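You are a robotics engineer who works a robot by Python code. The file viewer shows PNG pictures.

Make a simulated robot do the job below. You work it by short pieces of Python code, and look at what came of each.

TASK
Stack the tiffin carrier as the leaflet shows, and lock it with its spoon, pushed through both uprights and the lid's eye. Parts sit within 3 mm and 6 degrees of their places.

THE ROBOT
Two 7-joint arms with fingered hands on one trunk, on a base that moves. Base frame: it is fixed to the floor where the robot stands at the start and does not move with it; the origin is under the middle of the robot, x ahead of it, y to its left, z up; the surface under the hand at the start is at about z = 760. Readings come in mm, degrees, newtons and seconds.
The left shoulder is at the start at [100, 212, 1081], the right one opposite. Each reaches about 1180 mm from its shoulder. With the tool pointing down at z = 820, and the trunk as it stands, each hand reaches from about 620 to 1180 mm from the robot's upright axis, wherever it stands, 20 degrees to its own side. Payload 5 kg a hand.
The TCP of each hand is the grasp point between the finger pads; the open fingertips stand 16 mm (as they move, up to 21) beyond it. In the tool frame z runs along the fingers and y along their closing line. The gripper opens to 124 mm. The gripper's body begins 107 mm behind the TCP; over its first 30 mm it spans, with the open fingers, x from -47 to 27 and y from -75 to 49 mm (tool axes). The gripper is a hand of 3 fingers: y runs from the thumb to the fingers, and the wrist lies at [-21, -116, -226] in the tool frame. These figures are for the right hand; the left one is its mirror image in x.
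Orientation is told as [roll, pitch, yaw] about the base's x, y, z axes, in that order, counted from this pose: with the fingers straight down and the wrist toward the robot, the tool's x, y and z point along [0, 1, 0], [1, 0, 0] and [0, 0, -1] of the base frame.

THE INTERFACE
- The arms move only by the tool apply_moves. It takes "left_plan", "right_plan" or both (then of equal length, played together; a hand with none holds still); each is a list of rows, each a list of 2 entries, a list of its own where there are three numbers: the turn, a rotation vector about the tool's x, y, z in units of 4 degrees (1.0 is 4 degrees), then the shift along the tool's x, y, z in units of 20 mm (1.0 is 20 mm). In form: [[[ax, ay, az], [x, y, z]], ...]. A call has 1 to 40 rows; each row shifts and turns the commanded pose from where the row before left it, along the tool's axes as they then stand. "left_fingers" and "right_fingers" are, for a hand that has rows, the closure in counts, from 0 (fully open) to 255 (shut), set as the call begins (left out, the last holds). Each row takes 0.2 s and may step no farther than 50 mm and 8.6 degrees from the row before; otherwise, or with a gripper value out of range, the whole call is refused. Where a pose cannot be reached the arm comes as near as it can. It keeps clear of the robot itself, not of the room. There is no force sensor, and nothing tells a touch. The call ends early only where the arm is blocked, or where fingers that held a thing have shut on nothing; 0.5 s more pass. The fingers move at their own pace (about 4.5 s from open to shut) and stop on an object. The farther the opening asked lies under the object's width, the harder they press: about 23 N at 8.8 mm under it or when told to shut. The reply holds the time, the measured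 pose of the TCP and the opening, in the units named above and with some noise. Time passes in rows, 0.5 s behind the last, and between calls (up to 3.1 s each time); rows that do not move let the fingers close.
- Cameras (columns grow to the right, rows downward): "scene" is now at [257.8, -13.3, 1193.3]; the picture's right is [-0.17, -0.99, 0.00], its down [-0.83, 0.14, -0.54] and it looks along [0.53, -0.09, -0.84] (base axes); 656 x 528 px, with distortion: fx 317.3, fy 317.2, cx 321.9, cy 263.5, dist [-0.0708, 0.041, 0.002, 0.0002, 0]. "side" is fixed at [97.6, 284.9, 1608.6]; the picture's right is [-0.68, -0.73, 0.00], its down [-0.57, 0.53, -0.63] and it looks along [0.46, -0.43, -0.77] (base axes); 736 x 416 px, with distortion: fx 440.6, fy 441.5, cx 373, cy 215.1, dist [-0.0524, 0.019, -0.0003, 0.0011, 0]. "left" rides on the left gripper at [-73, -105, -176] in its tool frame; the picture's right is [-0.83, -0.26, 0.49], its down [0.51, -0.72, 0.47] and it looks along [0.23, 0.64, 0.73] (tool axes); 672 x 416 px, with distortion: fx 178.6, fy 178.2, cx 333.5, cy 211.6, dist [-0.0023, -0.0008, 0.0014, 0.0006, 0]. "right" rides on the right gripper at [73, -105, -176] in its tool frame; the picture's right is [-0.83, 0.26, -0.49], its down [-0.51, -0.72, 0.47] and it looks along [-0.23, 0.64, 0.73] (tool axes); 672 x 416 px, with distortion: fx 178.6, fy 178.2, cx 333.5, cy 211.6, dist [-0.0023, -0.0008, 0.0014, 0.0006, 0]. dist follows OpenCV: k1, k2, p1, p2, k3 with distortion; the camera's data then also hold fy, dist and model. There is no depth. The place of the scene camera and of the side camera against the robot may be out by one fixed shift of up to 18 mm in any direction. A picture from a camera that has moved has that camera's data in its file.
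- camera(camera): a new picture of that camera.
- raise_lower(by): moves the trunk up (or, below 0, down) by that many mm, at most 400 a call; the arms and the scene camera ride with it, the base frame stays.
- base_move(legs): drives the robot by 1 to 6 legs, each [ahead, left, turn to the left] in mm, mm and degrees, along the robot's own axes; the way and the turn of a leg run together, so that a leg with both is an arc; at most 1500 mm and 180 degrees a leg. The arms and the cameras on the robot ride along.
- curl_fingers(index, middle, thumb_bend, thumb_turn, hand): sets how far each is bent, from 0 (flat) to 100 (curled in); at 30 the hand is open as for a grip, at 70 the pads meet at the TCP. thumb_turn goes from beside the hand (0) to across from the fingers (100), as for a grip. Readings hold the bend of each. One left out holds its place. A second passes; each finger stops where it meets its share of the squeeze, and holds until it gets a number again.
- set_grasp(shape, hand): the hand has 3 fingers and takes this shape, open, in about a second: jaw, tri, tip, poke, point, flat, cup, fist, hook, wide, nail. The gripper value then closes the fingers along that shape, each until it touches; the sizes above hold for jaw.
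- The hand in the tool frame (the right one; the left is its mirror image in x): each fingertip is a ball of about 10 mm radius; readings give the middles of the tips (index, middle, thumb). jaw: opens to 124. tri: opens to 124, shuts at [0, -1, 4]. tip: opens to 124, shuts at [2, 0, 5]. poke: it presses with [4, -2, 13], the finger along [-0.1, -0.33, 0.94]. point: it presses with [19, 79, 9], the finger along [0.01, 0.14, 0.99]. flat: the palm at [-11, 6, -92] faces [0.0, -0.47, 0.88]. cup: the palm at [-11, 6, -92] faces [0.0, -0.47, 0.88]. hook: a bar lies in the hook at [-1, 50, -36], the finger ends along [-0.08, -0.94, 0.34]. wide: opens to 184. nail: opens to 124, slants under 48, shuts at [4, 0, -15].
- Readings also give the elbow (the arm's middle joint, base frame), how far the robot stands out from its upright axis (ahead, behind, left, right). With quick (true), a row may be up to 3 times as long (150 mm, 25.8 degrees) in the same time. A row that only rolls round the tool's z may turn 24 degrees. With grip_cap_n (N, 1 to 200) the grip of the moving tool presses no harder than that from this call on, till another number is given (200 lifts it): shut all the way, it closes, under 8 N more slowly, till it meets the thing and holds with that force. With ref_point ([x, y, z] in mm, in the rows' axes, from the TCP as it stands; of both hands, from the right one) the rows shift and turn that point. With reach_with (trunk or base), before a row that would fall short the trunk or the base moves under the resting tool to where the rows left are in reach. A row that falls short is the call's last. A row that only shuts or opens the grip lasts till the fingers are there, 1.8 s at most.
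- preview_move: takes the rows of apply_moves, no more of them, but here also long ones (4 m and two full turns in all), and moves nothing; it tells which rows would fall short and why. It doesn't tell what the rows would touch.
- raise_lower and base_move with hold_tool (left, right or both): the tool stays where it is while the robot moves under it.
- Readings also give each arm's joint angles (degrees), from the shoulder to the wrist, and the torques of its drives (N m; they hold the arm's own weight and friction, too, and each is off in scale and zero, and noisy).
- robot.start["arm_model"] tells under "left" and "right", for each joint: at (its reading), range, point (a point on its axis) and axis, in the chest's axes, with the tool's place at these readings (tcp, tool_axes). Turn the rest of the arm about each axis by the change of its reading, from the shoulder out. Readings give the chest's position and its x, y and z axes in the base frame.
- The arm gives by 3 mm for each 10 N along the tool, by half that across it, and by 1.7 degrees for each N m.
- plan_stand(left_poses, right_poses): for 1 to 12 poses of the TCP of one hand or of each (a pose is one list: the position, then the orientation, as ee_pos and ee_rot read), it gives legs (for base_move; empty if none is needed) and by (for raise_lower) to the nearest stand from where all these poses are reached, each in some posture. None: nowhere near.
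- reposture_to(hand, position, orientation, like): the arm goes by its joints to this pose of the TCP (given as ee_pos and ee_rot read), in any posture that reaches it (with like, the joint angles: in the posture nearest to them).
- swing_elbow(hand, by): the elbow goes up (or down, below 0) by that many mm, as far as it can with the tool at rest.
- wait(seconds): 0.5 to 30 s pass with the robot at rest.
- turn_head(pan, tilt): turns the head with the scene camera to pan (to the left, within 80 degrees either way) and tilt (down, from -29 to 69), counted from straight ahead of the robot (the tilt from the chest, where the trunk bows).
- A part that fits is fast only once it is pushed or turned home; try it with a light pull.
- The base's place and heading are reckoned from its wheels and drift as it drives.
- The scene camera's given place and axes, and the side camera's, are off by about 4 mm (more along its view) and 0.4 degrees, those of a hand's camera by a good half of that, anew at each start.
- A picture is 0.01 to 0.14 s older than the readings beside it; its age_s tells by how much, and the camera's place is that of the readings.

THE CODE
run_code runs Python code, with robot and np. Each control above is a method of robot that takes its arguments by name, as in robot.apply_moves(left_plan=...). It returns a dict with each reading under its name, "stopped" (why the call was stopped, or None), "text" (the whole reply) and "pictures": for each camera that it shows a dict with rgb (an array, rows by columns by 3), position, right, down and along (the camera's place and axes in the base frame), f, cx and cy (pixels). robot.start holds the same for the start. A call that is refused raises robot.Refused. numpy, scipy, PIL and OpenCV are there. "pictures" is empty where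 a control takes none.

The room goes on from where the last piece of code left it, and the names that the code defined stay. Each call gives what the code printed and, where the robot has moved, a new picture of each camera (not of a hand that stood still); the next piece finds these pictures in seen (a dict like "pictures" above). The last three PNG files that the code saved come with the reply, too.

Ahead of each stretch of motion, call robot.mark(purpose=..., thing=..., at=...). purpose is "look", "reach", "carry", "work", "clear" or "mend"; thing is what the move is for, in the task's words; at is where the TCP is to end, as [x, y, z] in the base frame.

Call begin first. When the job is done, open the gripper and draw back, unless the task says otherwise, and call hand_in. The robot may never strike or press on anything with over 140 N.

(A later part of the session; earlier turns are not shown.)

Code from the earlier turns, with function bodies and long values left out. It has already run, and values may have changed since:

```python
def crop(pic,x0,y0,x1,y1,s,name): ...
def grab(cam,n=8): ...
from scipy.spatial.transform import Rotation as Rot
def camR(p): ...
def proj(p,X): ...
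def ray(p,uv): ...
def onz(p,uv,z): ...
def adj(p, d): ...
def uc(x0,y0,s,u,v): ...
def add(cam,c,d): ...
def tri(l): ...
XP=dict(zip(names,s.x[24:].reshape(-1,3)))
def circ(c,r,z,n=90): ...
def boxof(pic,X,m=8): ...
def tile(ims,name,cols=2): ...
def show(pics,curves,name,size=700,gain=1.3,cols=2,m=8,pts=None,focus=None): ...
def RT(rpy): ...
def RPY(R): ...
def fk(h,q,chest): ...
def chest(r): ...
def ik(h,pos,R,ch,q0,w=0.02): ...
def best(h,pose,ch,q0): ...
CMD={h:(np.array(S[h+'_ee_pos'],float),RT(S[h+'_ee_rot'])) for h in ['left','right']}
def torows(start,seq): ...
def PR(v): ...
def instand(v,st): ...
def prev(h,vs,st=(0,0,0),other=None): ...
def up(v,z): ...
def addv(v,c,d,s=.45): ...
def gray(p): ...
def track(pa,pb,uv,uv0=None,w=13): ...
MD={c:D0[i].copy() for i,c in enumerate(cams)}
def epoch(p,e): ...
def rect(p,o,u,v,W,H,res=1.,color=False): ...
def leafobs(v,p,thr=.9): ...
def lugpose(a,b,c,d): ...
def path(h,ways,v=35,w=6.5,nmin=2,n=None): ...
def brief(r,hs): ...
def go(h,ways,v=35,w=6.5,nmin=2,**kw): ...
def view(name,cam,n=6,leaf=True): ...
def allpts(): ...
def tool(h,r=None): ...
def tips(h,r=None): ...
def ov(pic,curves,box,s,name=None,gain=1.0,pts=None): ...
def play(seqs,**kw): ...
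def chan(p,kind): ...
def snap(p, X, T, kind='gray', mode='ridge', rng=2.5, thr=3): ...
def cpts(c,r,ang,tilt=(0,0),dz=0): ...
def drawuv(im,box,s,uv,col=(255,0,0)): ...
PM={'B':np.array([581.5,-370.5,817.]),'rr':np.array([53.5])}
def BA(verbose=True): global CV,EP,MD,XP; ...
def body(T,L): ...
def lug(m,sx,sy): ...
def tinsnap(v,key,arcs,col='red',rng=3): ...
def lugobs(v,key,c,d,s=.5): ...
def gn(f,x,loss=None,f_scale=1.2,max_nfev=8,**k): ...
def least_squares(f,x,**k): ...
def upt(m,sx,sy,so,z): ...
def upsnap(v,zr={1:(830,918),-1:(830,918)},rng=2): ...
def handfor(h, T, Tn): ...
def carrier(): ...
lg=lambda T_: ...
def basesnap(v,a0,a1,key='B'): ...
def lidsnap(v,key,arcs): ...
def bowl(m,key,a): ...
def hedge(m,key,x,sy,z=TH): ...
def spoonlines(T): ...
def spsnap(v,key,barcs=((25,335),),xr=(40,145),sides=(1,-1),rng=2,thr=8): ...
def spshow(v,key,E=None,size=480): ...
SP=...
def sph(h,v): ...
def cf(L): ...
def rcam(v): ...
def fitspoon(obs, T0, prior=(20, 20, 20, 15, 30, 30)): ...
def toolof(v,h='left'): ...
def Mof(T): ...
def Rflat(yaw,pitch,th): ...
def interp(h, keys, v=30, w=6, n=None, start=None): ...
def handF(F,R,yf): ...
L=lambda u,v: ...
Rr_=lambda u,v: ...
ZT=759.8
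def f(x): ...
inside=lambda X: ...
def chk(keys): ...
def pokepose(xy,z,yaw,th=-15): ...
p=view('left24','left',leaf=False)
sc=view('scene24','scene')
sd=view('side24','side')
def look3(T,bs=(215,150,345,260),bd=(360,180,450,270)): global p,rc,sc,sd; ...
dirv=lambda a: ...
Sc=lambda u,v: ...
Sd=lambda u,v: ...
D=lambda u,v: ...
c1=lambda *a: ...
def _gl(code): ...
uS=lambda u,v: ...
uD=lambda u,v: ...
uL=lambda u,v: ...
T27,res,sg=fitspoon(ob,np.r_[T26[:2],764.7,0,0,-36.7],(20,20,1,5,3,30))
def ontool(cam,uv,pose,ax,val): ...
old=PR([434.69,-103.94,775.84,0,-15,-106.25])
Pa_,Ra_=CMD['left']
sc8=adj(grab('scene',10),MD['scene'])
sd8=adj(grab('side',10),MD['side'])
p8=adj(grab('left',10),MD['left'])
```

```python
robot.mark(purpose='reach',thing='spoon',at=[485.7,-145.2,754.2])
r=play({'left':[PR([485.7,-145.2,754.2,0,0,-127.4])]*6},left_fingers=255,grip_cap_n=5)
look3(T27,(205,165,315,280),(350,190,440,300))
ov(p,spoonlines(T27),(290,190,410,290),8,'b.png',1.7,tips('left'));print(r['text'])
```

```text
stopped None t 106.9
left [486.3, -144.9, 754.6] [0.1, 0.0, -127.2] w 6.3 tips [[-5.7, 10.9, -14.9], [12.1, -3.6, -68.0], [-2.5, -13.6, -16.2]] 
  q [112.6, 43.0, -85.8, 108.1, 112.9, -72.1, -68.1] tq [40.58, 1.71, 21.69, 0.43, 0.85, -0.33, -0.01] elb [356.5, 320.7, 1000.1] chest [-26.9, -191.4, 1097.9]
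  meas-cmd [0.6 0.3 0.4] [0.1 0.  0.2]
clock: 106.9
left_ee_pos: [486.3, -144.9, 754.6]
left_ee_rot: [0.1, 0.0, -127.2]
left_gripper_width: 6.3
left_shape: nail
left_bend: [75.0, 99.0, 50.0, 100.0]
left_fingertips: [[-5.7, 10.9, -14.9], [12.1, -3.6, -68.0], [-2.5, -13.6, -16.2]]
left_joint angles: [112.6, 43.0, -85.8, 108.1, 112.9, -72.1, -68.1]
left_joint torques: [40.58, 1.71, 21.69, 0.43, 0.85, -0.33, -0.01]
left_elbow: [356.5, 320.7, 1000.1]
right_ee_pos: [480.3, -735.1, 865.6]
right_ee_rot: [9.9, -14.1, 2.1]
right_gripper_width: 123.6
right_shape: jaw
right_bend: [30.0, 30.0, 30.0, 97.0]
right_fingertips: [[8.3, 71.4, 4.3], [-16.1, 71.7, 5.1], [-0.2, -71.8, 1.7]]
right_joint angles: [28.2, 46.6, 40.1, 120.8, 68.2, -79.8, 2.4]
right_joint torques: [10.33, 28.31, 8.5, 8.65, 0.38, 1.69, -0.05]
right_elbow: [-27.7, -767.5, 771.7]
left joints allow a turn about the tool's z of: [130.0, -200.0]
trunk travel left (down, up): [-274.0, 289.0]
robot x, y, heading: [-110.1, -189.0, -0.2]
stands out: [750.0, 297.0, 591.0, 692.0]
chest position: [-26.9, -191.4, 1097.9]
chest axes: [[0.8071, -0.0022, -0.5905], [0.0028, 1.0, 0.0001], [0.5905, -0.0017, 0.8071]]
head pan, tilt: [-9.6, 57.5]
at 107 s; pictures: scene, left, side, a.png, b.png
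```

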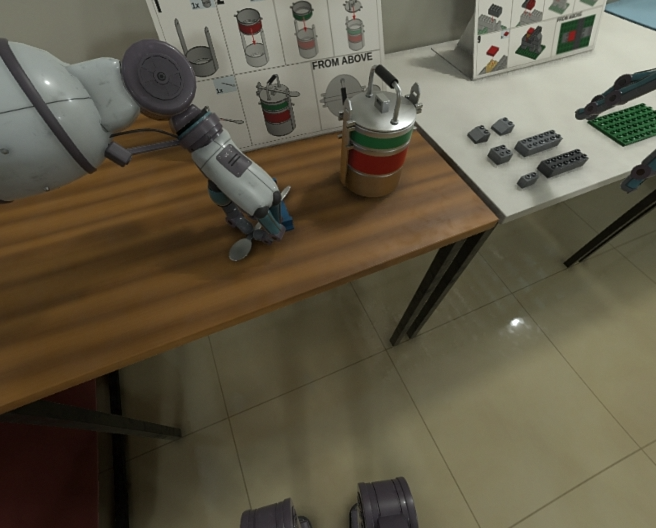

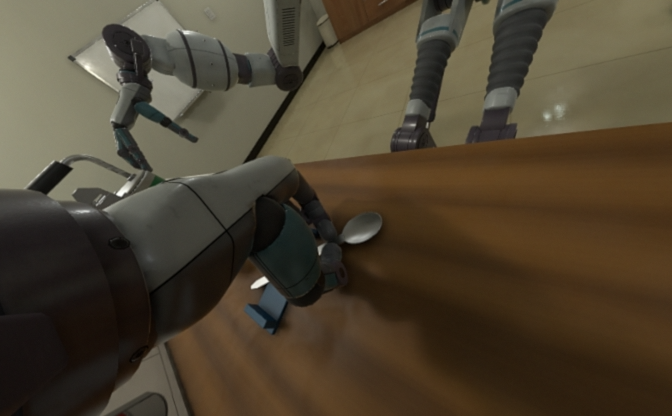

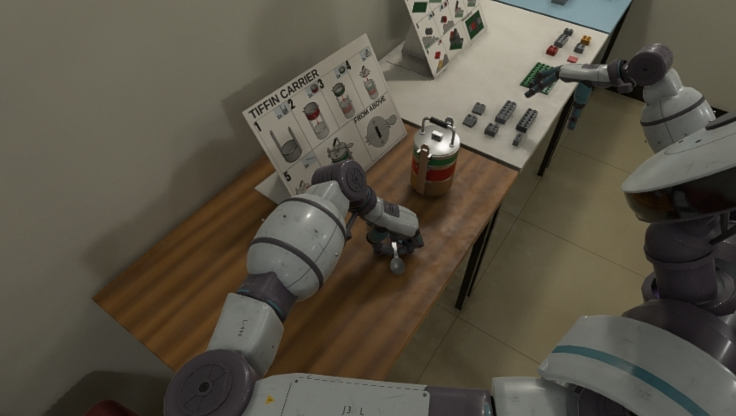

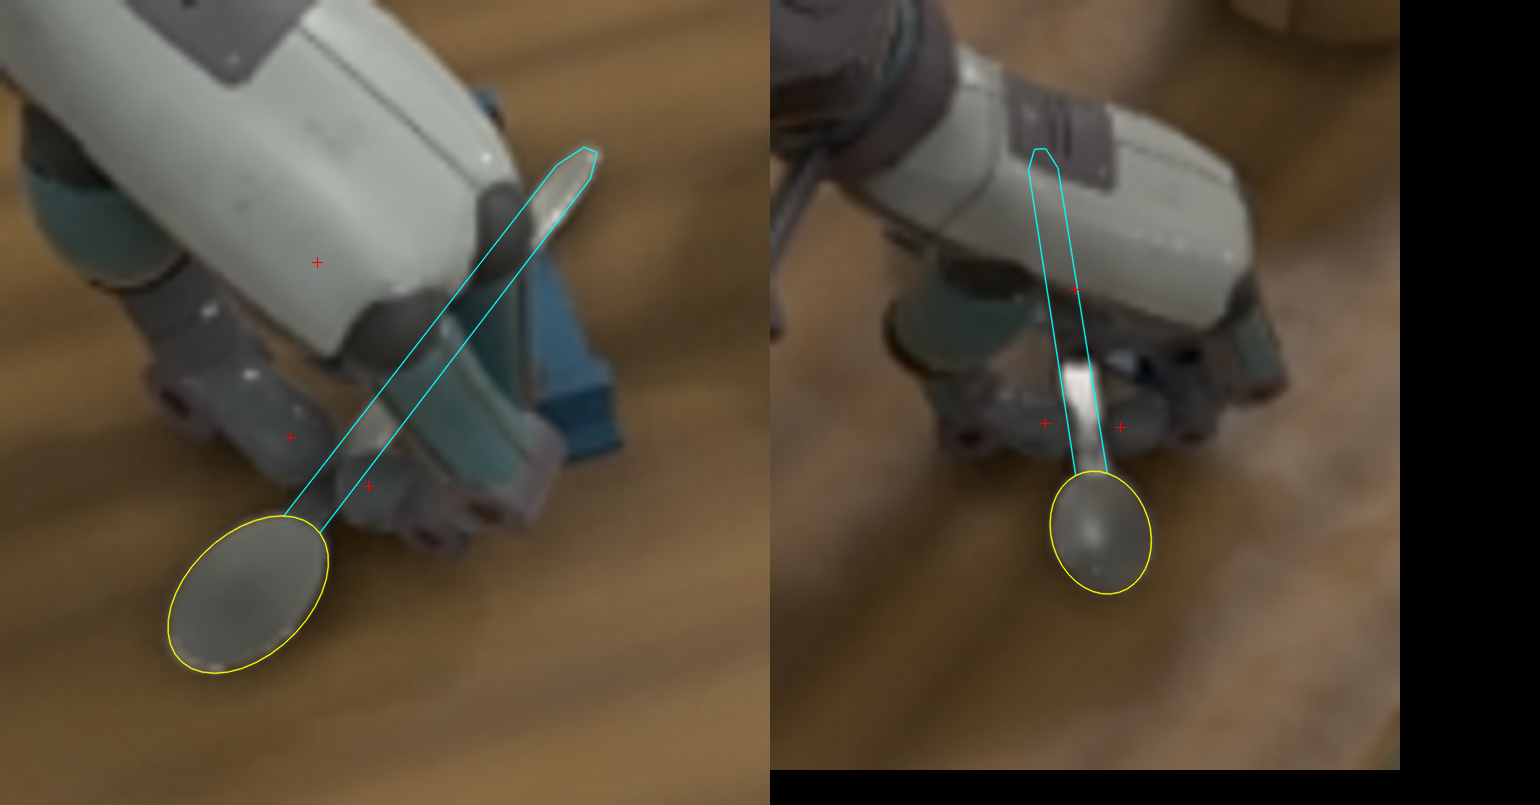

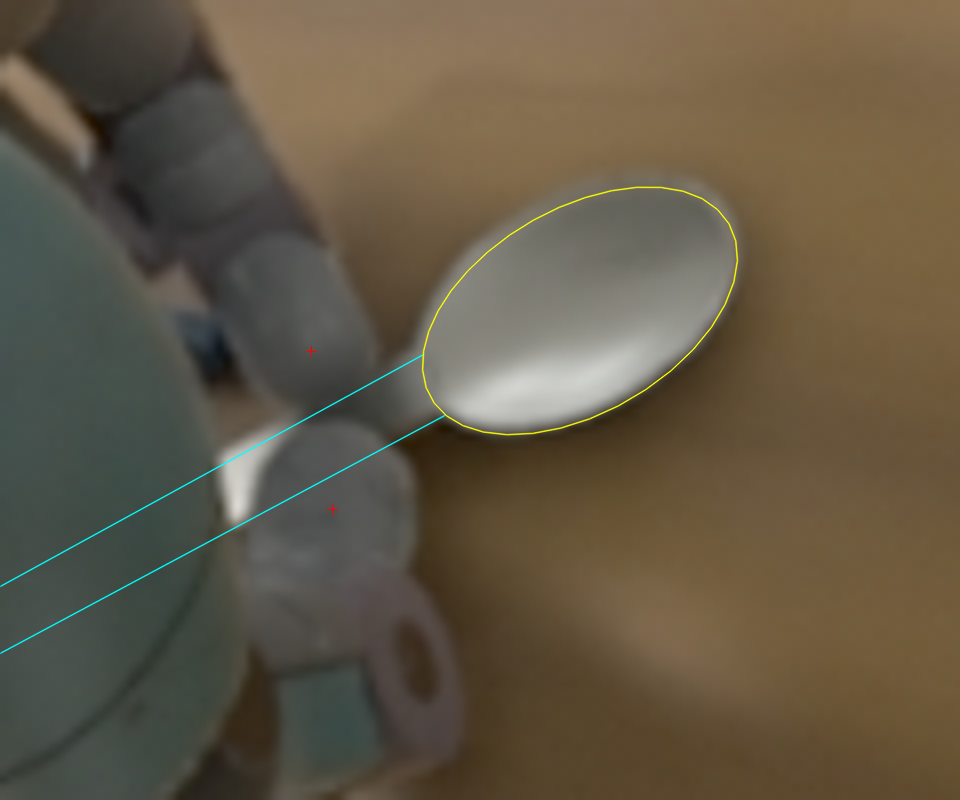

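```python
robot.mark(purpose='carry',thing='spoon',at=[485.7,-145.2,781])
r=play({'left':[PR([485.7,-145.2,z_,0,0,-127.4]) for z_ in (754.2,754.2,757,765,773,781)]})
T28=T27+[0,0,26.5,0,0,0]
look3(T28,(195,150,315,280),(350,180,440,300))
ov(p,spoonlines(T28),(235,190,410,310),6,'b.png',1.7,tips('left'))
```

```text
stopped None t 108.5
left [485.4, -144.6, 781.0] [0.2, 0.0, -127.2] w 3.1 tips [[-6.9, 9.0, -15.1], [12.0, -4.0, -68.7], [-2.5, -13.6, -16.2]] 
  q [114.6, 43.3, -85.1, 109.0, 114.6, -73.2, -66.9] tq [41.19, -0.18, 24.35, 1.53, 1.5, 0.06, -0.01] elb [360.0, 321.4, 1012.1] chest [-26.6, -191.4, 1097.3]
  meas-cmd [-0.3  0.6  0. ] [0.2 0.  0.2]
at 109 s; pictures: scene, left, side, a.png, b.png
```

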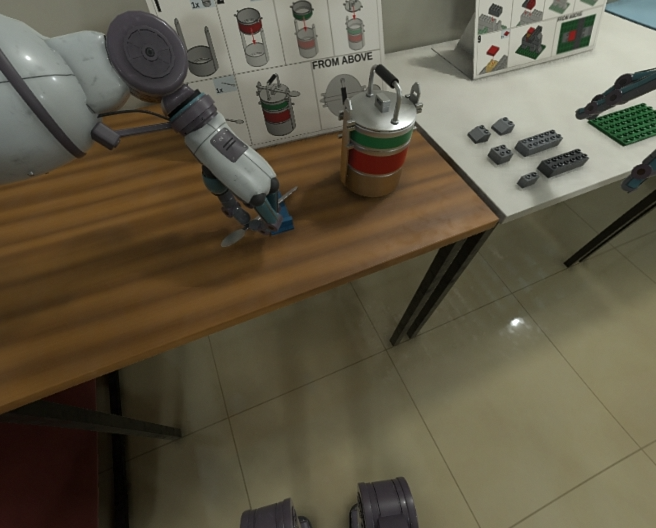

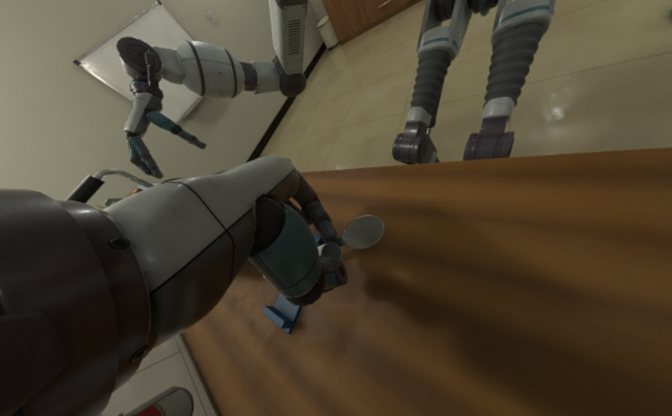

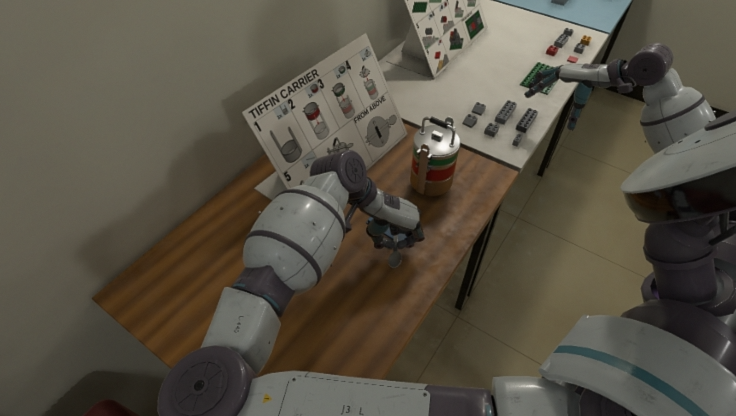

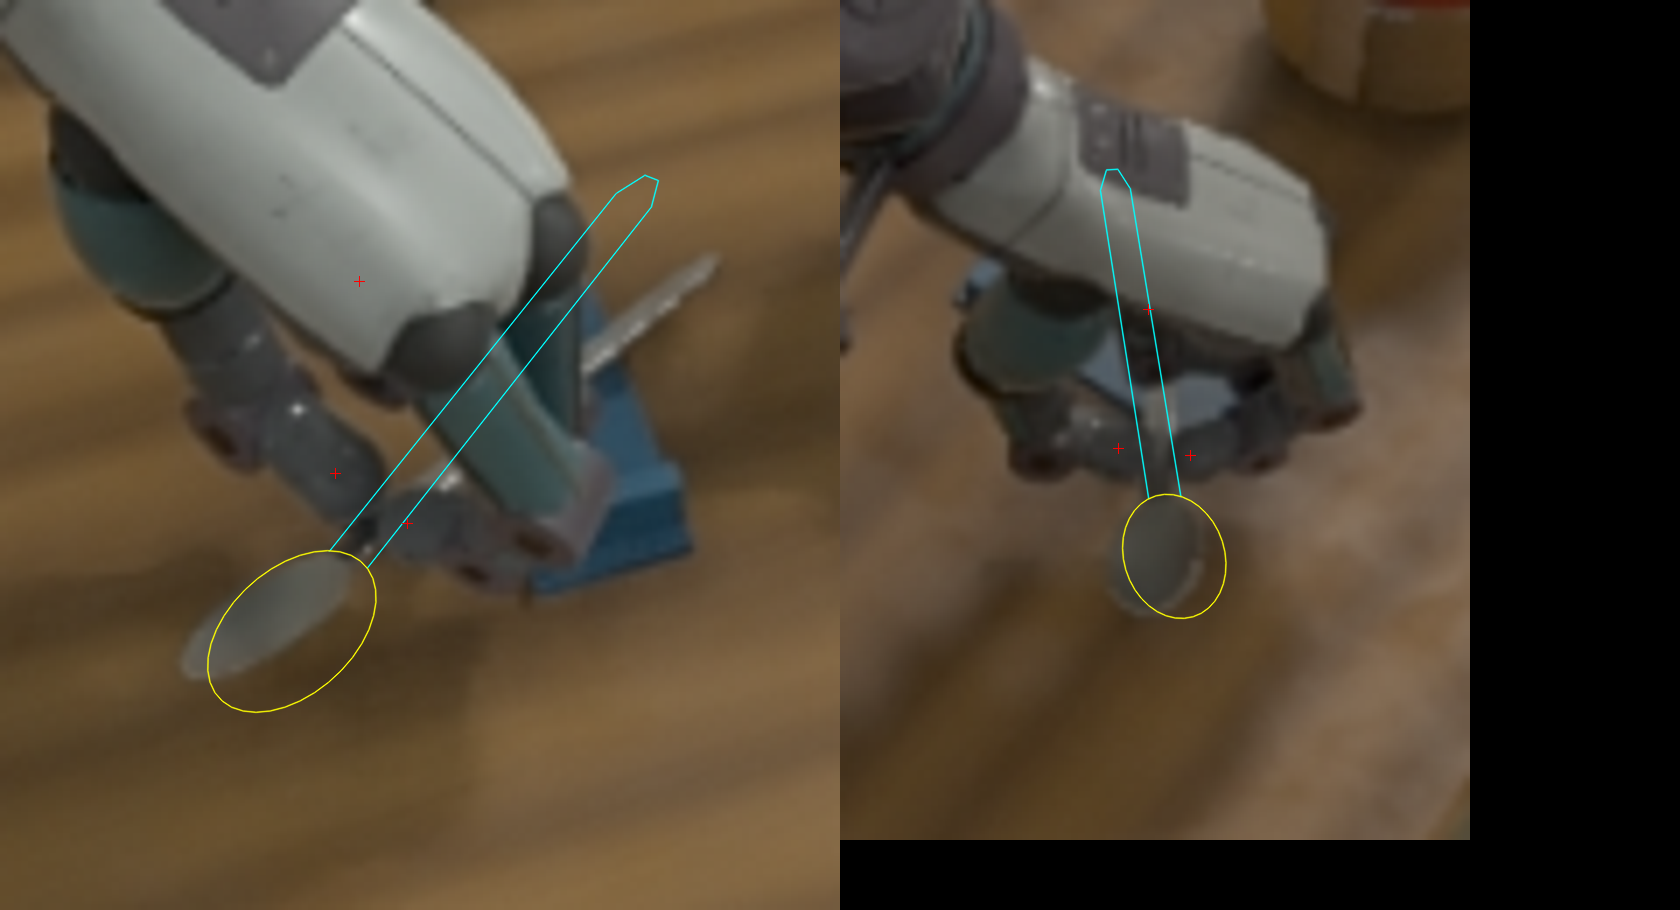

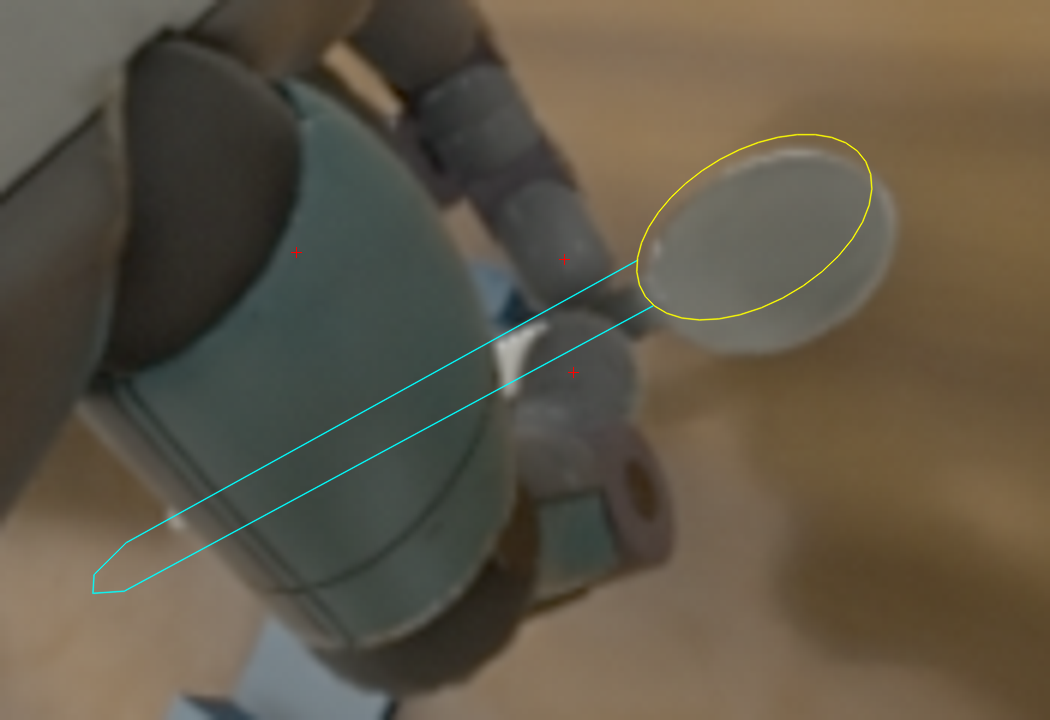

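```python
uS=lambda u,v:uc(195,150,7,u,v);uD=lambda u,v:uc(350,180,7,u-840,v);uL=lambda u,v:uc(235,190,6,u,v)
ob=[(sc,'tip',uS(718,257)),(p,'tip',uL(172,522)),(sc,'mid',uS(595,355)),(sc,'mid',uS(435,480)),
(sc,'bowl',uS(182,660)),(sc,'bowl',uS(205,679)),(sc,'bowl',uS(290,640)),(sc,'bowl',uS(345,590)),(sc,'bowl',uS(240,593)),(sc,'bowl',uS(310,553)),
(p,'bowl',uL(897,220)),(p,'bowl',uL(795,149)),(p,'bowl',uL(745,354)),(p,'bowl',uL(850,315)),(p,'bowl',uL(690,195)),(p,'bowl',uL(648,260)),
(sd,'bowl',uD(1109,570)),(sd,'bowl',uD(1143,613)),(sd,'bowl',uD(1202,555))]
T28,res,sg=fitspoon(ob,T27+[0,0,30,40,8,-8],(20,20,20,30,30,30));print(T28,res.round(1),sg.round(1))
print(body(T28,[[158.9,0,0],[38,0,0]]))
Pa_,Ra_=CMD['left'];print((body(T28,[[0,0,0],[38,5.2,0],[38,-5.2,0],[158.9,0,0]])-Pa_)@Ra_)
tile([ov(sc,spoonlines(T28),(205,165,315,280),6,None,1.3),ov(p,spoonlines(T28),(255,190,400,310),6,None,1.3)],'a.png',2)
```

```text
[ 457.16 -114.18  789.88  -12.76   21.23  -44.81] [-1.3  0.3 -0.1 -0.4  0.5  0.  -0.3 -0.1 -0.2  0.2  0.1  0.8  1.1  0.6  0.1  0.5 -0.2  0.1 -0.6 -0.3  0.4] [0.4 0.4 0.4 1.2 1.1 0.3]
[[ 566.82 -228.02  773.58]
 [ 483.39 -141.41  785.98]]
[[-41.51  -7.31  -8.88]
 [ -3.64  -6.33  -2.87]
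 [ -4.64   3.12  -7.09]
 [114.75  16.53   7.42]]
at 109 s; pictures: a.png
```

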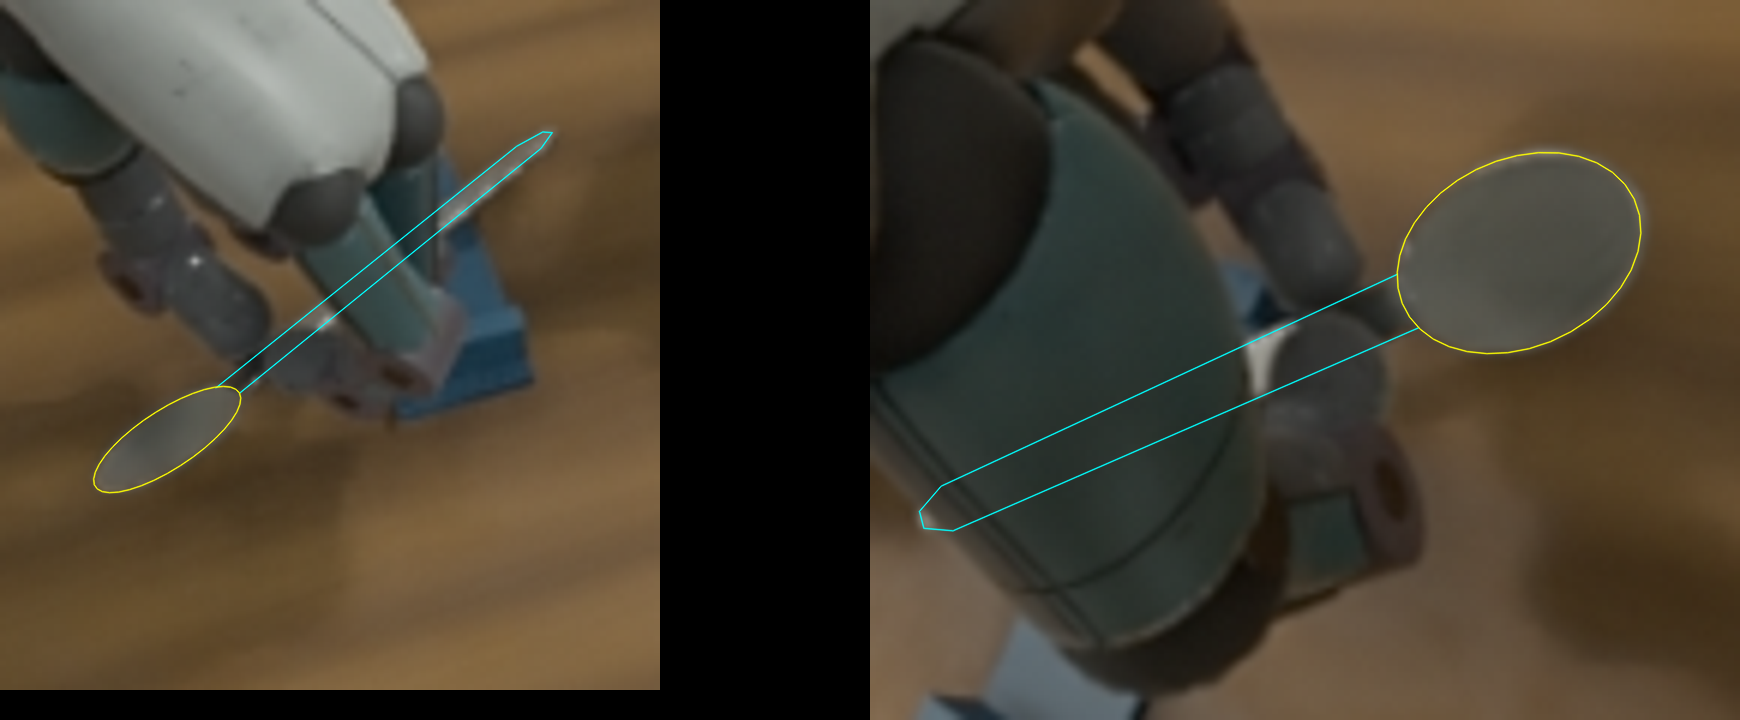

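```python
pA=p
r=robot.wait(seconds=2);last=r;print(r['left_gripper_width'],r['left_fingertips'],r['left_bend'])
look3(T28,(195,150,315,280),(350,180,440,300))
pB=dict(pA);pB['rgb']=p['rgb']
ov(pB,spoonlines(T28),(235,190,410,310),6,'b.png',1.7)
```

```text
2.7 [[-6.9, 9.0, -15.1], [12.0, -4.0, -68.7], [-2.5, -13.6, -16.2]] [75.0, 100.0, 50.0, 100.0]
at 111 s; pictures: scene, side, a.png, b.png
```

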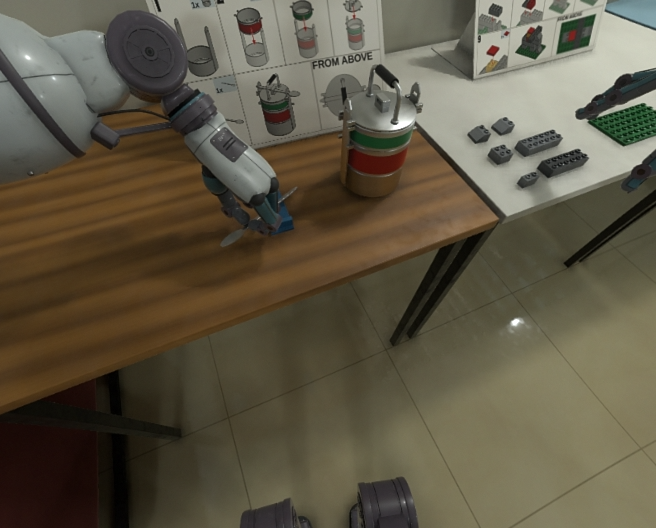

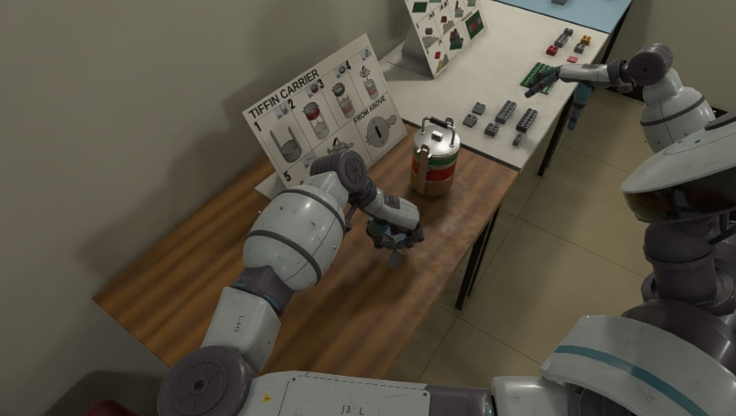

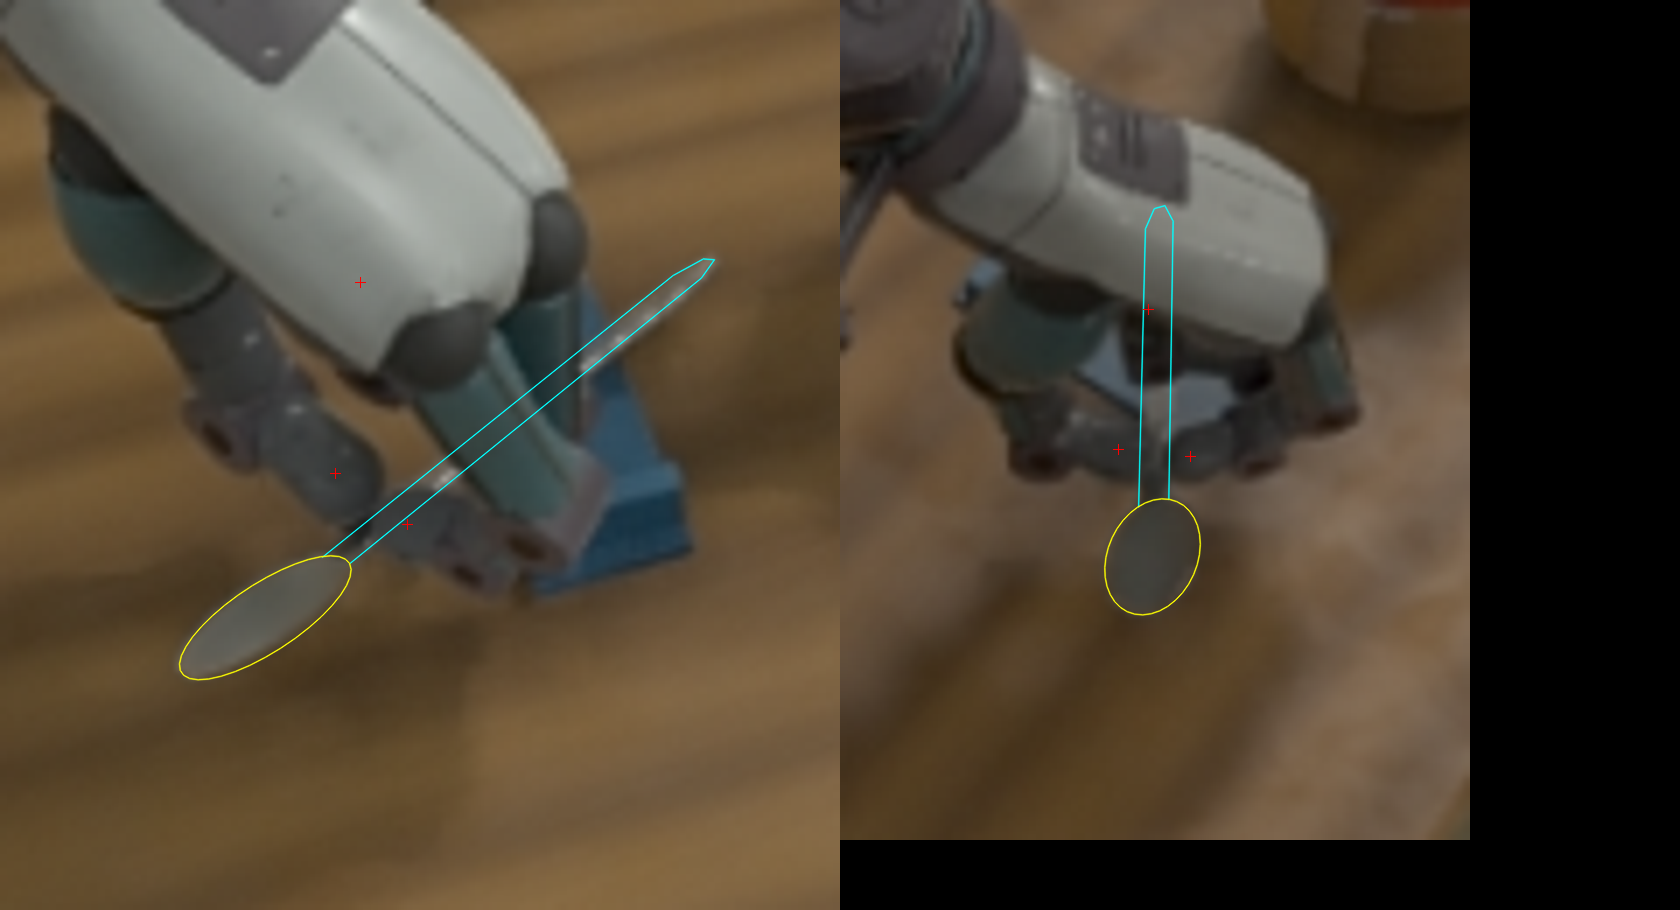

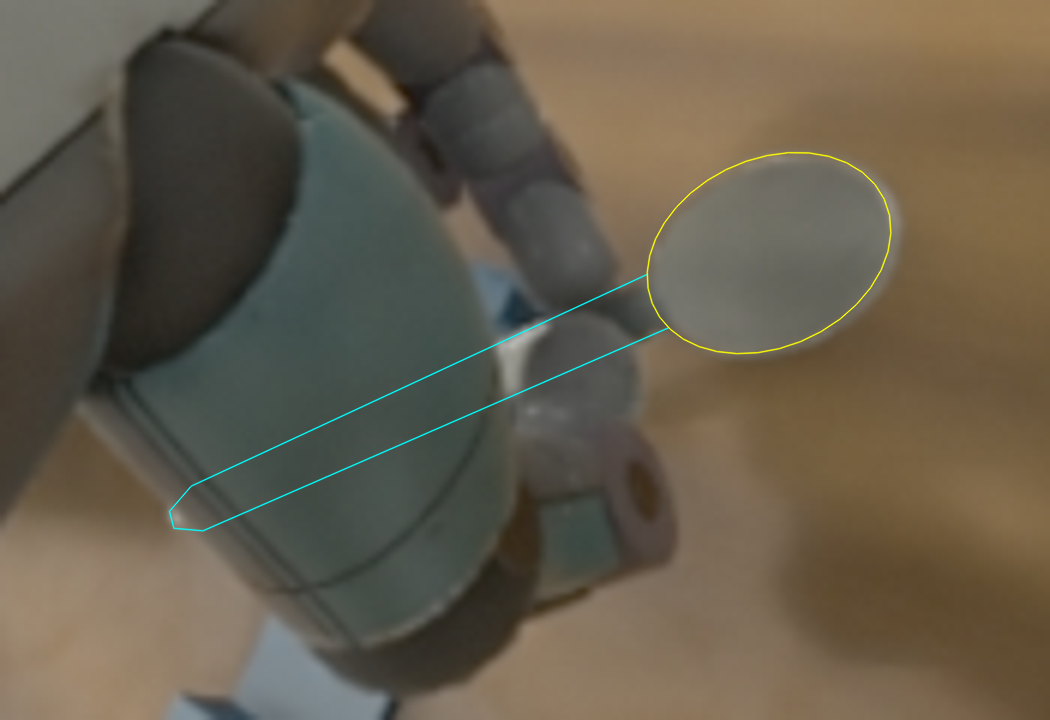

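```python
Pa_,Ra_=CMD['left']
GS=(Ra_.T@(T28[:3]-Pa_),Ra_.T@Mof(T28))   # spoon in the tool
print(GS, Rot.from_matrix(Mof(T28)).as_euler('ZYX',degrees=True))
def handsp(pt,xs,yaw,pitch=0,roll=0):
    # tool pose that puts spoon point xs at pt
    M_=Rot.from_euler('ZYX',[yaw,pitch,roll],degrees=True).as_matrix();o=np.array(pt,float)-M_[:,0]*xs
    R_=M_@GS[1].T;return (o-R_@GS[0],R_)
YW=PM['U'][0]+90;print(YW,PM['B'],PM['U'],{k:v for k,v in XP.items()})
keys=[PR([478,-150,850,0,0,-120]),handsp([500,-260,960],38,20,2,-12),handsp([520,-420,1000],38,80,0,-4),handsp(c1(0,-215,935),38,YW),handsp(c1(0,-75,919.3),158.9,YW),handsp(c1(0,49,919.3),158.9,YW)]
for k_ in keys: print(k_[0],RPY(k_[1]))
chk(keys)
```

```text
(array([-41.51,  -7.31,  -8.88]), array([[ 0.98,  0.1 ,  0.15],
       [ 0.15, -0.91, -0.39],
       [ 0.1 ,  0.41, -0.91]])) [-46.07   5.89 -24.1 ]
102.31961728461152 [ 578.66 -371.81  816.31] [12.32 58.67 20.7   3.07] {'Glf': array([542.72, 258.8 , 795.52]), 'Gln': array([515.49, 270.68, 797.34]), 'Grf': array([485.96, 138.98, 795.67]), 'Grn': array([459.67, 151.76, 795.01]), 'Hf': array([ 591.21, -429.11,  918.38]), 'Hn': array([ 564.04, -311.25,  919.65]), 'Kl': array([611.98,  61.59, 820.34]), 'Kr': array([606.72,  16.85, 820.45]), 'Lfl': array([676.82,  45.1 , 770.98]), 'Lfr': array([673.55,  16.23, 771.41]), 'Lnl': array([545.61,  61.66, 771.7 ]), 'Lnr': array([541.66,  32.67, 772.58]), 'Rlf': array([829.64, 184.76, 812.79]), 'Rln': array([803.35, 197.94, 814.42]), 'Rrf': array([765.69,  66.8 , 814.7 ]), 'Rrn': array([740.31,  80.96, 814.75]), 'Send': array([ 434.34, -199.14,  784.63]), 'Sneck': array([ 479.04, -193.71,  782.18]), 'Stip': array([ 614.27, -168.75,  782.14]), 'Uf': array([ 592.44, -428.62,  935.13]), 'Un': array([ 568.11, -314.48,  934.46]), '_0':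 array([ 831.75,  -56.91, 1008.7 ]), '_1': array([ 844.91, -136.42, 1010.52]), '_10': array([730.03, -81.  , 828.54]), '_11': array([ 765.32, -212.78,  854.66]), '_12': array([ 736.71, -216.94,  804.7 ]), '_13': array([ 793.78, -315.62,  876.4 ]), '_14': array([ 807.47, -404.75,  876.39]), '_15': array([ 777.46, -423.62,  820.33]), '_16': array([ 760.69, -314.58,  820.08]), '_17': array([ 730.1 , -130.78,  815.86]), '_18': array([ 831.71, -143.29,  986.22]), '_19': array([ 846.96, -242.9 ,  986.31]), '_2': array([ 857.93, -221.25, 1010.61]), '_3': array([781.56, -88.73, 915.09]), '_4': array([ 816.38, -188.95,  948.3 ]), '_5': array([ 833.56, -288.12,  951.85]), '_6': array([ 812.79, -290.59,  915.39]), '_7': array([ 833.01, -389.72,  924.22]), '_8': array([ 852.76, -386.84,  958.84]), '_9': array([751.94, -59.67, 871.65]), 'leafL': array([688.04, -47.24, 763.69]), 'leafR': array([ 752.34, -462.38,  764.11])}
[ 478. -150.  850.] [   0.    0. -120.]
[ 504.38 -258.4   955.23] [  5.64  11.38 -61.6 ]
[ 520.2  -415.14  995.44] [ 8.95 18.98 -0.87]
[ 622.56 -577.35  930.49] [ 9.63 22.93 21.69]
[ 618.49 -558.69  914.79] [ 9.63 22.93 21.69]
[ 592.03 -437.55  914.79] [ 9.63 22.93 21.69]
[119.  45. -83. 113. 117. -72. -56.] 0.0 elbow [ 352.  333. 1046.] wrist [ 554.  -61. 1076.] cam [ 467.  -23. 1026.]
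[138.  32. -88. 117.  87. -71.  25.] 0.0 elbow [ 408.  239. 1174.] wrist [ 471. -198. 1200.] cam [ 392. -240. 1141.]
[147.   3. -93.  93.  92. -94.  83.] 0.0 elbow [ 439.   12. 1256.] wrist [ 484. -429. 1247.] cam [ 472. -514. 1183.]
[ 135.  -23.  -90.   45.   84. -100.   83.] 2.8 elbow [ 411. -201. 1153.] wrist [ 609. -596. 1184.] cam [ 629. -684. 1120.]
[ 134.  -20.  -90.   50.   83. -100.   85.] 0.0 elbow [ 423. -179. 1145.] wrist [ 607. -581. 1168.] cam [ 625. -665. 1104.]
[ 134.   -2.  -90.   77.   85. -102.   94.] 0.0 elbow [ 463.  -33. 1149.] wrist [ 581. -460. 1168.] cam [ 598. -544. 1104.]
at 111 s; pictures: none, as the robot has not moved
```

```python
import cv2
ims=[robot.camera(camera='right')['pictures']['right']['rgb'].astype(np.float32).mean(2) for _ in range(8)]
for im_ in ims[1:]:
    w_=np.eye(2,3,dtype=np.float32);cv2.findTransformECC(ims[0][:200,:300],im_[:200,:300],w_,cv2.MOTION_TRANSLATION);print(w_[:,2],end=' ')
rc0=adj(grab('right',12),MD['right']);sc0=adj(grab('scene',12),MD['scene'])
def slotc(w=6.75,h=3,z=919.3):
    return [cf([[-w,a,z-h],[w,a,z-h],[w,a,z+h],[-w,a,z+h],[-w,a,z-h]]) for a in (-60.2,-6,57.2)]
tile([ov(rc0,[],(40,5,190,100),11,None,1.6)],'a.png',1)
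tile([ov(rc0,slotc(),(40,5,190,100),6,None,1.6),ov(sc0,slotc(),(335,70,430,135),9,None,1.3)],'b.png',2)
```

```text
[ 0.01 -0.  ] [ 0. -0.] [-0. -0.] [ 0. -0.] [-0. -0.] [0. 0.] [ 0. -0.]
at 111 s; pictures: a.png, b.png
```

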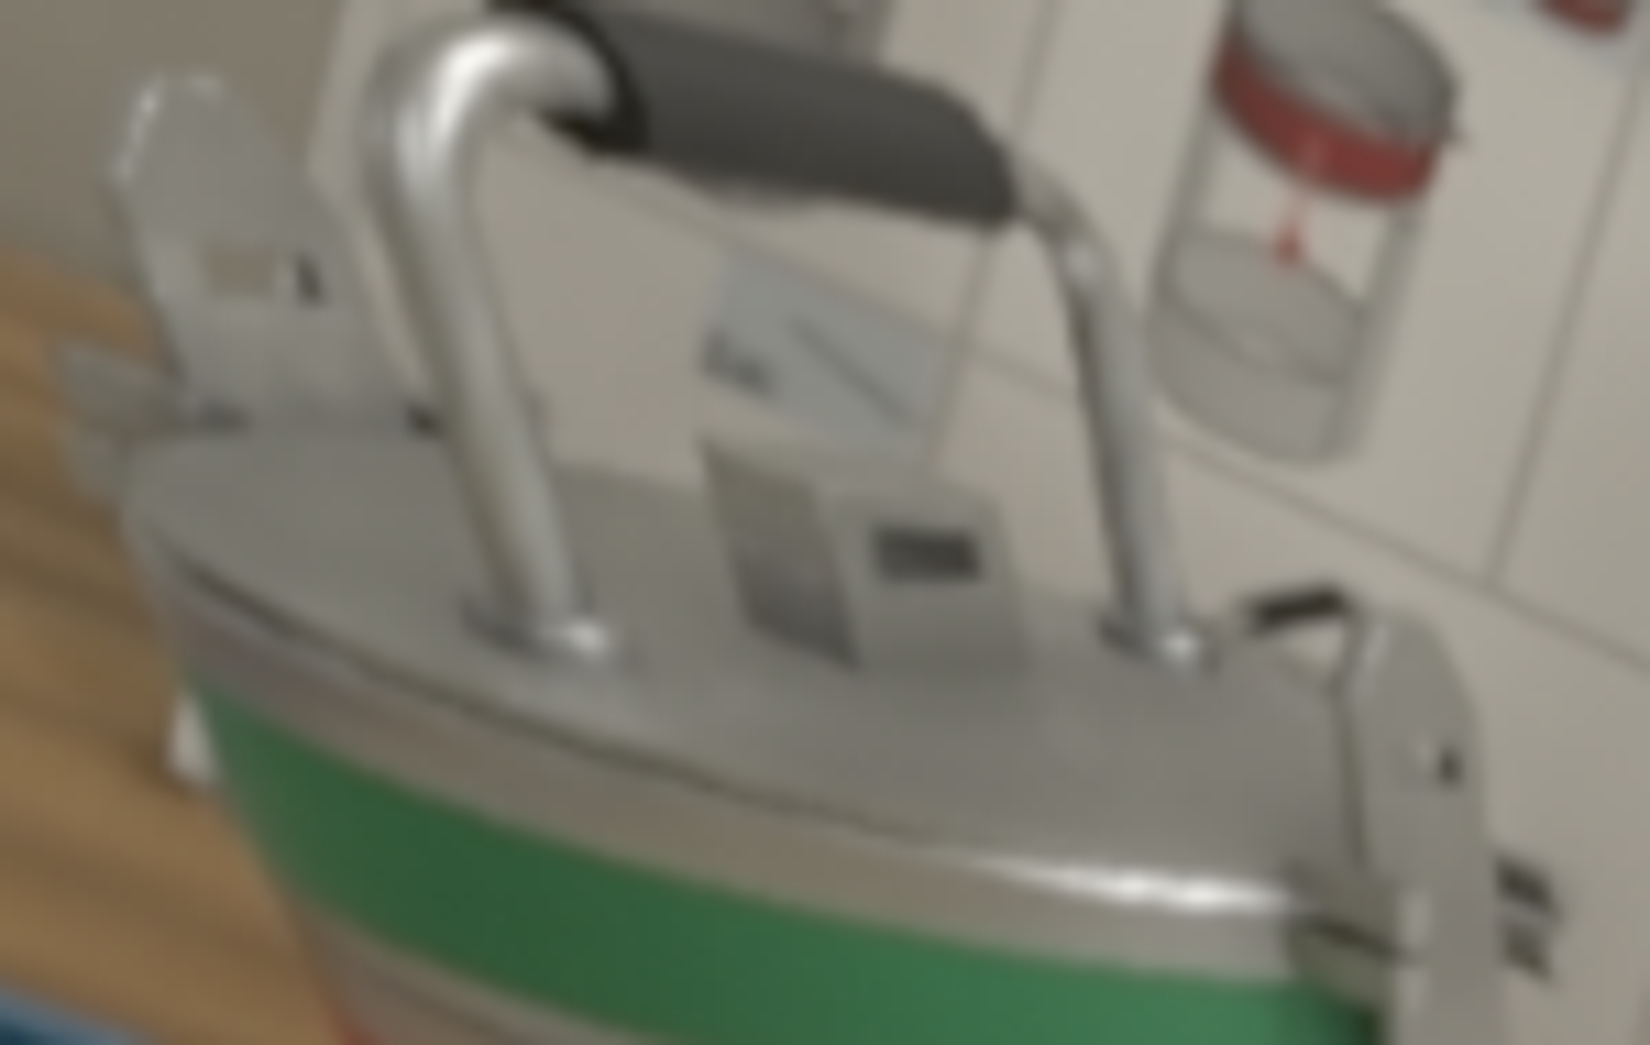

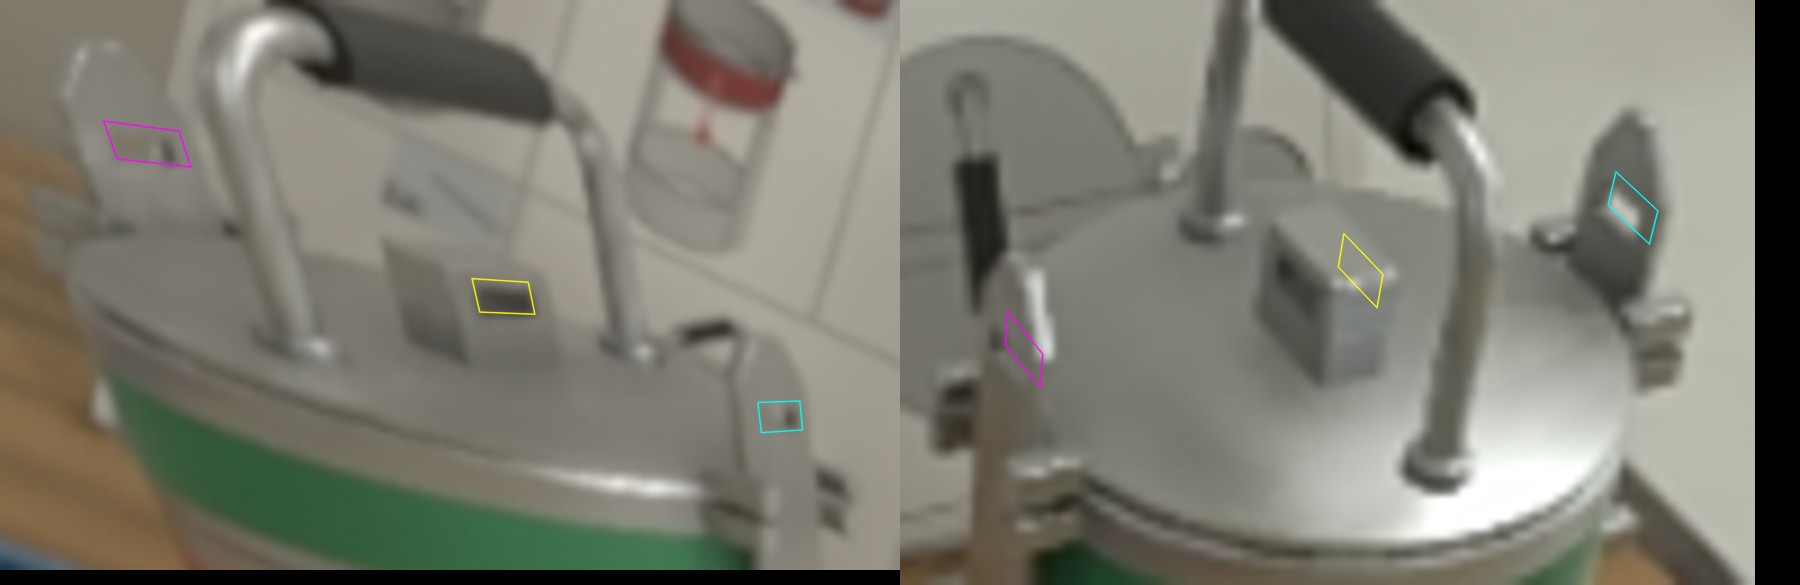

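```python
from scipy.optimize import minimize
v6=lambda k:np.r_[k[0],RPY(k[1])]
LS=np.vstack([np.c_[sph('left',v6(handsp(c1(0,a,z),158.9,YW))),SP[:,3]] for a,z in ((-90,1000),(-90,960),(-90,919),(-40,919),(10,919),(50,919),(50,1000))]+[np.c_[np.linspace([423,-179,1145],[607,-581,1168],6),np.full(6,75)],[[577,-372,900,75],[577,-372,820,75]],np.c_[sph('left',v6(keys[2])),SP[:,3]]])
TG=cf([[0,-90,919],[0,-60,919],[0,-6,919],[0,57,919],[0,75,919]])
cur=v6(CMD['right'])
def cost(v,out=False):
    q=rcam(v);uv=proj(q,TG);X=sph('right',v)
    cl=(np.linalg.norm(X[:,None]-LS[None,:,:3],axis=2)-SP[:,3][:,None]-LS[None,:,3]).min()
    zt=(X[:,2]-SP[:,3]).min()-ZT
    mag=np.linalg.norm(proj(q,TG+[0,0,1])-uv,axis=1)
    loc=q['position']-c1(0,0,919);lat=loc@(c1(1,0,0)-c1(0,0,0));ax=loc@(c1(0,1,0)-c1(0,0,0))
    pen=np.maximum(0,25-uv[:,0]).sum()+np.maximum(0,uv[:,0]-285).sum()+np.maximum(0,25-uv[:,1]).sum()+np.maximum(0,uv[:,1]-390).sum()
    an=np.degrees(Rot.from_matrix(RT(v[3:])@RT(cur[3:]).T).magnitude())
    c=((lat+150)/15)**2+((ax+125)/15)**2+((loc[2]-12)/10)**2+(pen/5)**2+(max(0,30-cl)/4)**2+(max(0,50-zt)/4)**2+(an/25)**2+(np.linalg.norm(v[:3]-cur[:3])/200)**2
    if out: print(v.round(0),'cam',q['position'].round(0),round(lat),round(ax),'cl',round(cl),'zt',round(zt),'an',round(an),'mag',mag.round(2),uv.round(0).tolist(),round(c,1))
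    return c
rs=np.random.default_rng(1);sol=[]
for i in range(14):
    a=cur[3:]+rs.uniform(-1,1,3)*[50,50,70];P_=c1(-150,-125,931)-RT(a)@[73,-105,-176]
    s_=minimize(cost,np.r_[P_,a],method='Nelder-Mead',options=dict(maxfev=1500,initial_simplex=np.r_[P_,a]+np.vstack([np.zeros(6),np.diag([20,20,20,10,10,10])])));sol.append((s_.fun,s_.x))
sol.sort(key=lambda t:t[0])
for f_,x_ in sol[:8]:
    cost(x_,True);print('   ',*[np.round(t,0) for t in ik('right',*PR(x_),chest(last),np.array(last['right_joint angles']))])
```

```text
[ 562. -472.  827.   66.   -5.  -15.] cam [ 415. -566.  955.] -202 -155 cl 26 zt 45 an 56 mag [0.9  0.88 0.86 0.83 0.83] [[286.0, 178.0], [266.0, 192.0], [232.0, 215.0], [196.0, 239.0], [187.0, 245.0]] 31.2
    [ 38.  17.  24. 123.  67. -70.  34.] 0.0
[ 562. -471.  827.   66.   -5.  -15.] cam [ 415. -567.  954.] -202 -155 cl 26 zt 45 an 56 mag [0.9  0.88 0.85 0.83 0.83] [[286.0, 178.0], [266.0, 192.0], [233.0, 215.0], [197.0, 239.0], [188.0, 245.0]] 31.2
    [ 38.  17.  24. 122.  67. -70.  34.] 0.0
[ 570. -486.  827.   64.   -6.  -20.] cam [ 416. -566.  958.] -200 -155 cl 26 zt 45 an 55 mag [0.91 0.9  0.9  0.9  0.9 ] [[274.0, 188.0], [253.0, 202.0], [217.0, 226.0], [177.0, 253.0], [166.0, 260.0]] 31.6
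    [ 39.  15.  25. 124.  62. -70.  36.] 0.0
[ 604. -596.  858.   60.  -30.  -30.] cam [ 402. -613.  937.] -224 -198 cl 23 zt 48 an 50 mag [0.9  0.92 0.98 1.05 1.07] [[203.0, 235.0], [174.0, 244.0], [118.0, 262.0], [45.0, 285.0], [24.0, 292.0]] 56.3
    [ 40.  14.  32. 120.  63. -55.  13.] 0.0
[ 658. -506.  818.   72.   -4.  -29.] cam [ 489. -579.  932.] -132 -184 cl 11 zt 35 an 65 mag [1.48 1.5  1.55 1.6  1.61] [[205.0, 252.0], [176.0, 279.0], [124.0, 326.0], [68.0, 378.0], [52.0, 392.0]] 62.6
    [ 46.   8.  25. 113.  56. -64.  35.] 0.0
[ 664. -574.  867.   72.  -22.  -30.] cam [ 466. -628.  941.] -164 -226 cl 17 zt 48 an 60 mag [1.12 1.14 1.16 1.19 1.2 ] [[191.0, 289.0], [161.0, 307.0], [105.0, 340.0], [40.0, 379.0], [22.0, 390.0]] 65.4
    [ 47.  13.  29. 110.  68. -56.  17.] 0.0
[ 570. -660.  874.    0.  -43.    8.] cam [ 365. -615.  930.] -261 -192 cl 21 zt 49 an 30 mag [0.82 0.85 0.92 1.02 1.04] [[216.0, 128.0], [190.0, 112.0], [139.0, 80.0], [68.0, 37.0], [46.0, 23.0]] 82.0
    [ 32.  31.  31. 126.  55. -53. -11.] 0.0
[ 668. -478.  878.   23.  -54.   13.] cam [ 458. -528.  904.] -151 -127 cl -25 zt 44 an 45 mag [1.15 1.13 1.1  1.06 1.05] [[308.0, 200.0], [276.0, 190.0], [221.0, 174.0], [161.0, 157.0], [144.0, 152.0]] 223.5
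    [ 48.  17.  17. 114.  74. -52. -28.] 0.0
at 111 s; pictures: none, as the robot has not moved
```

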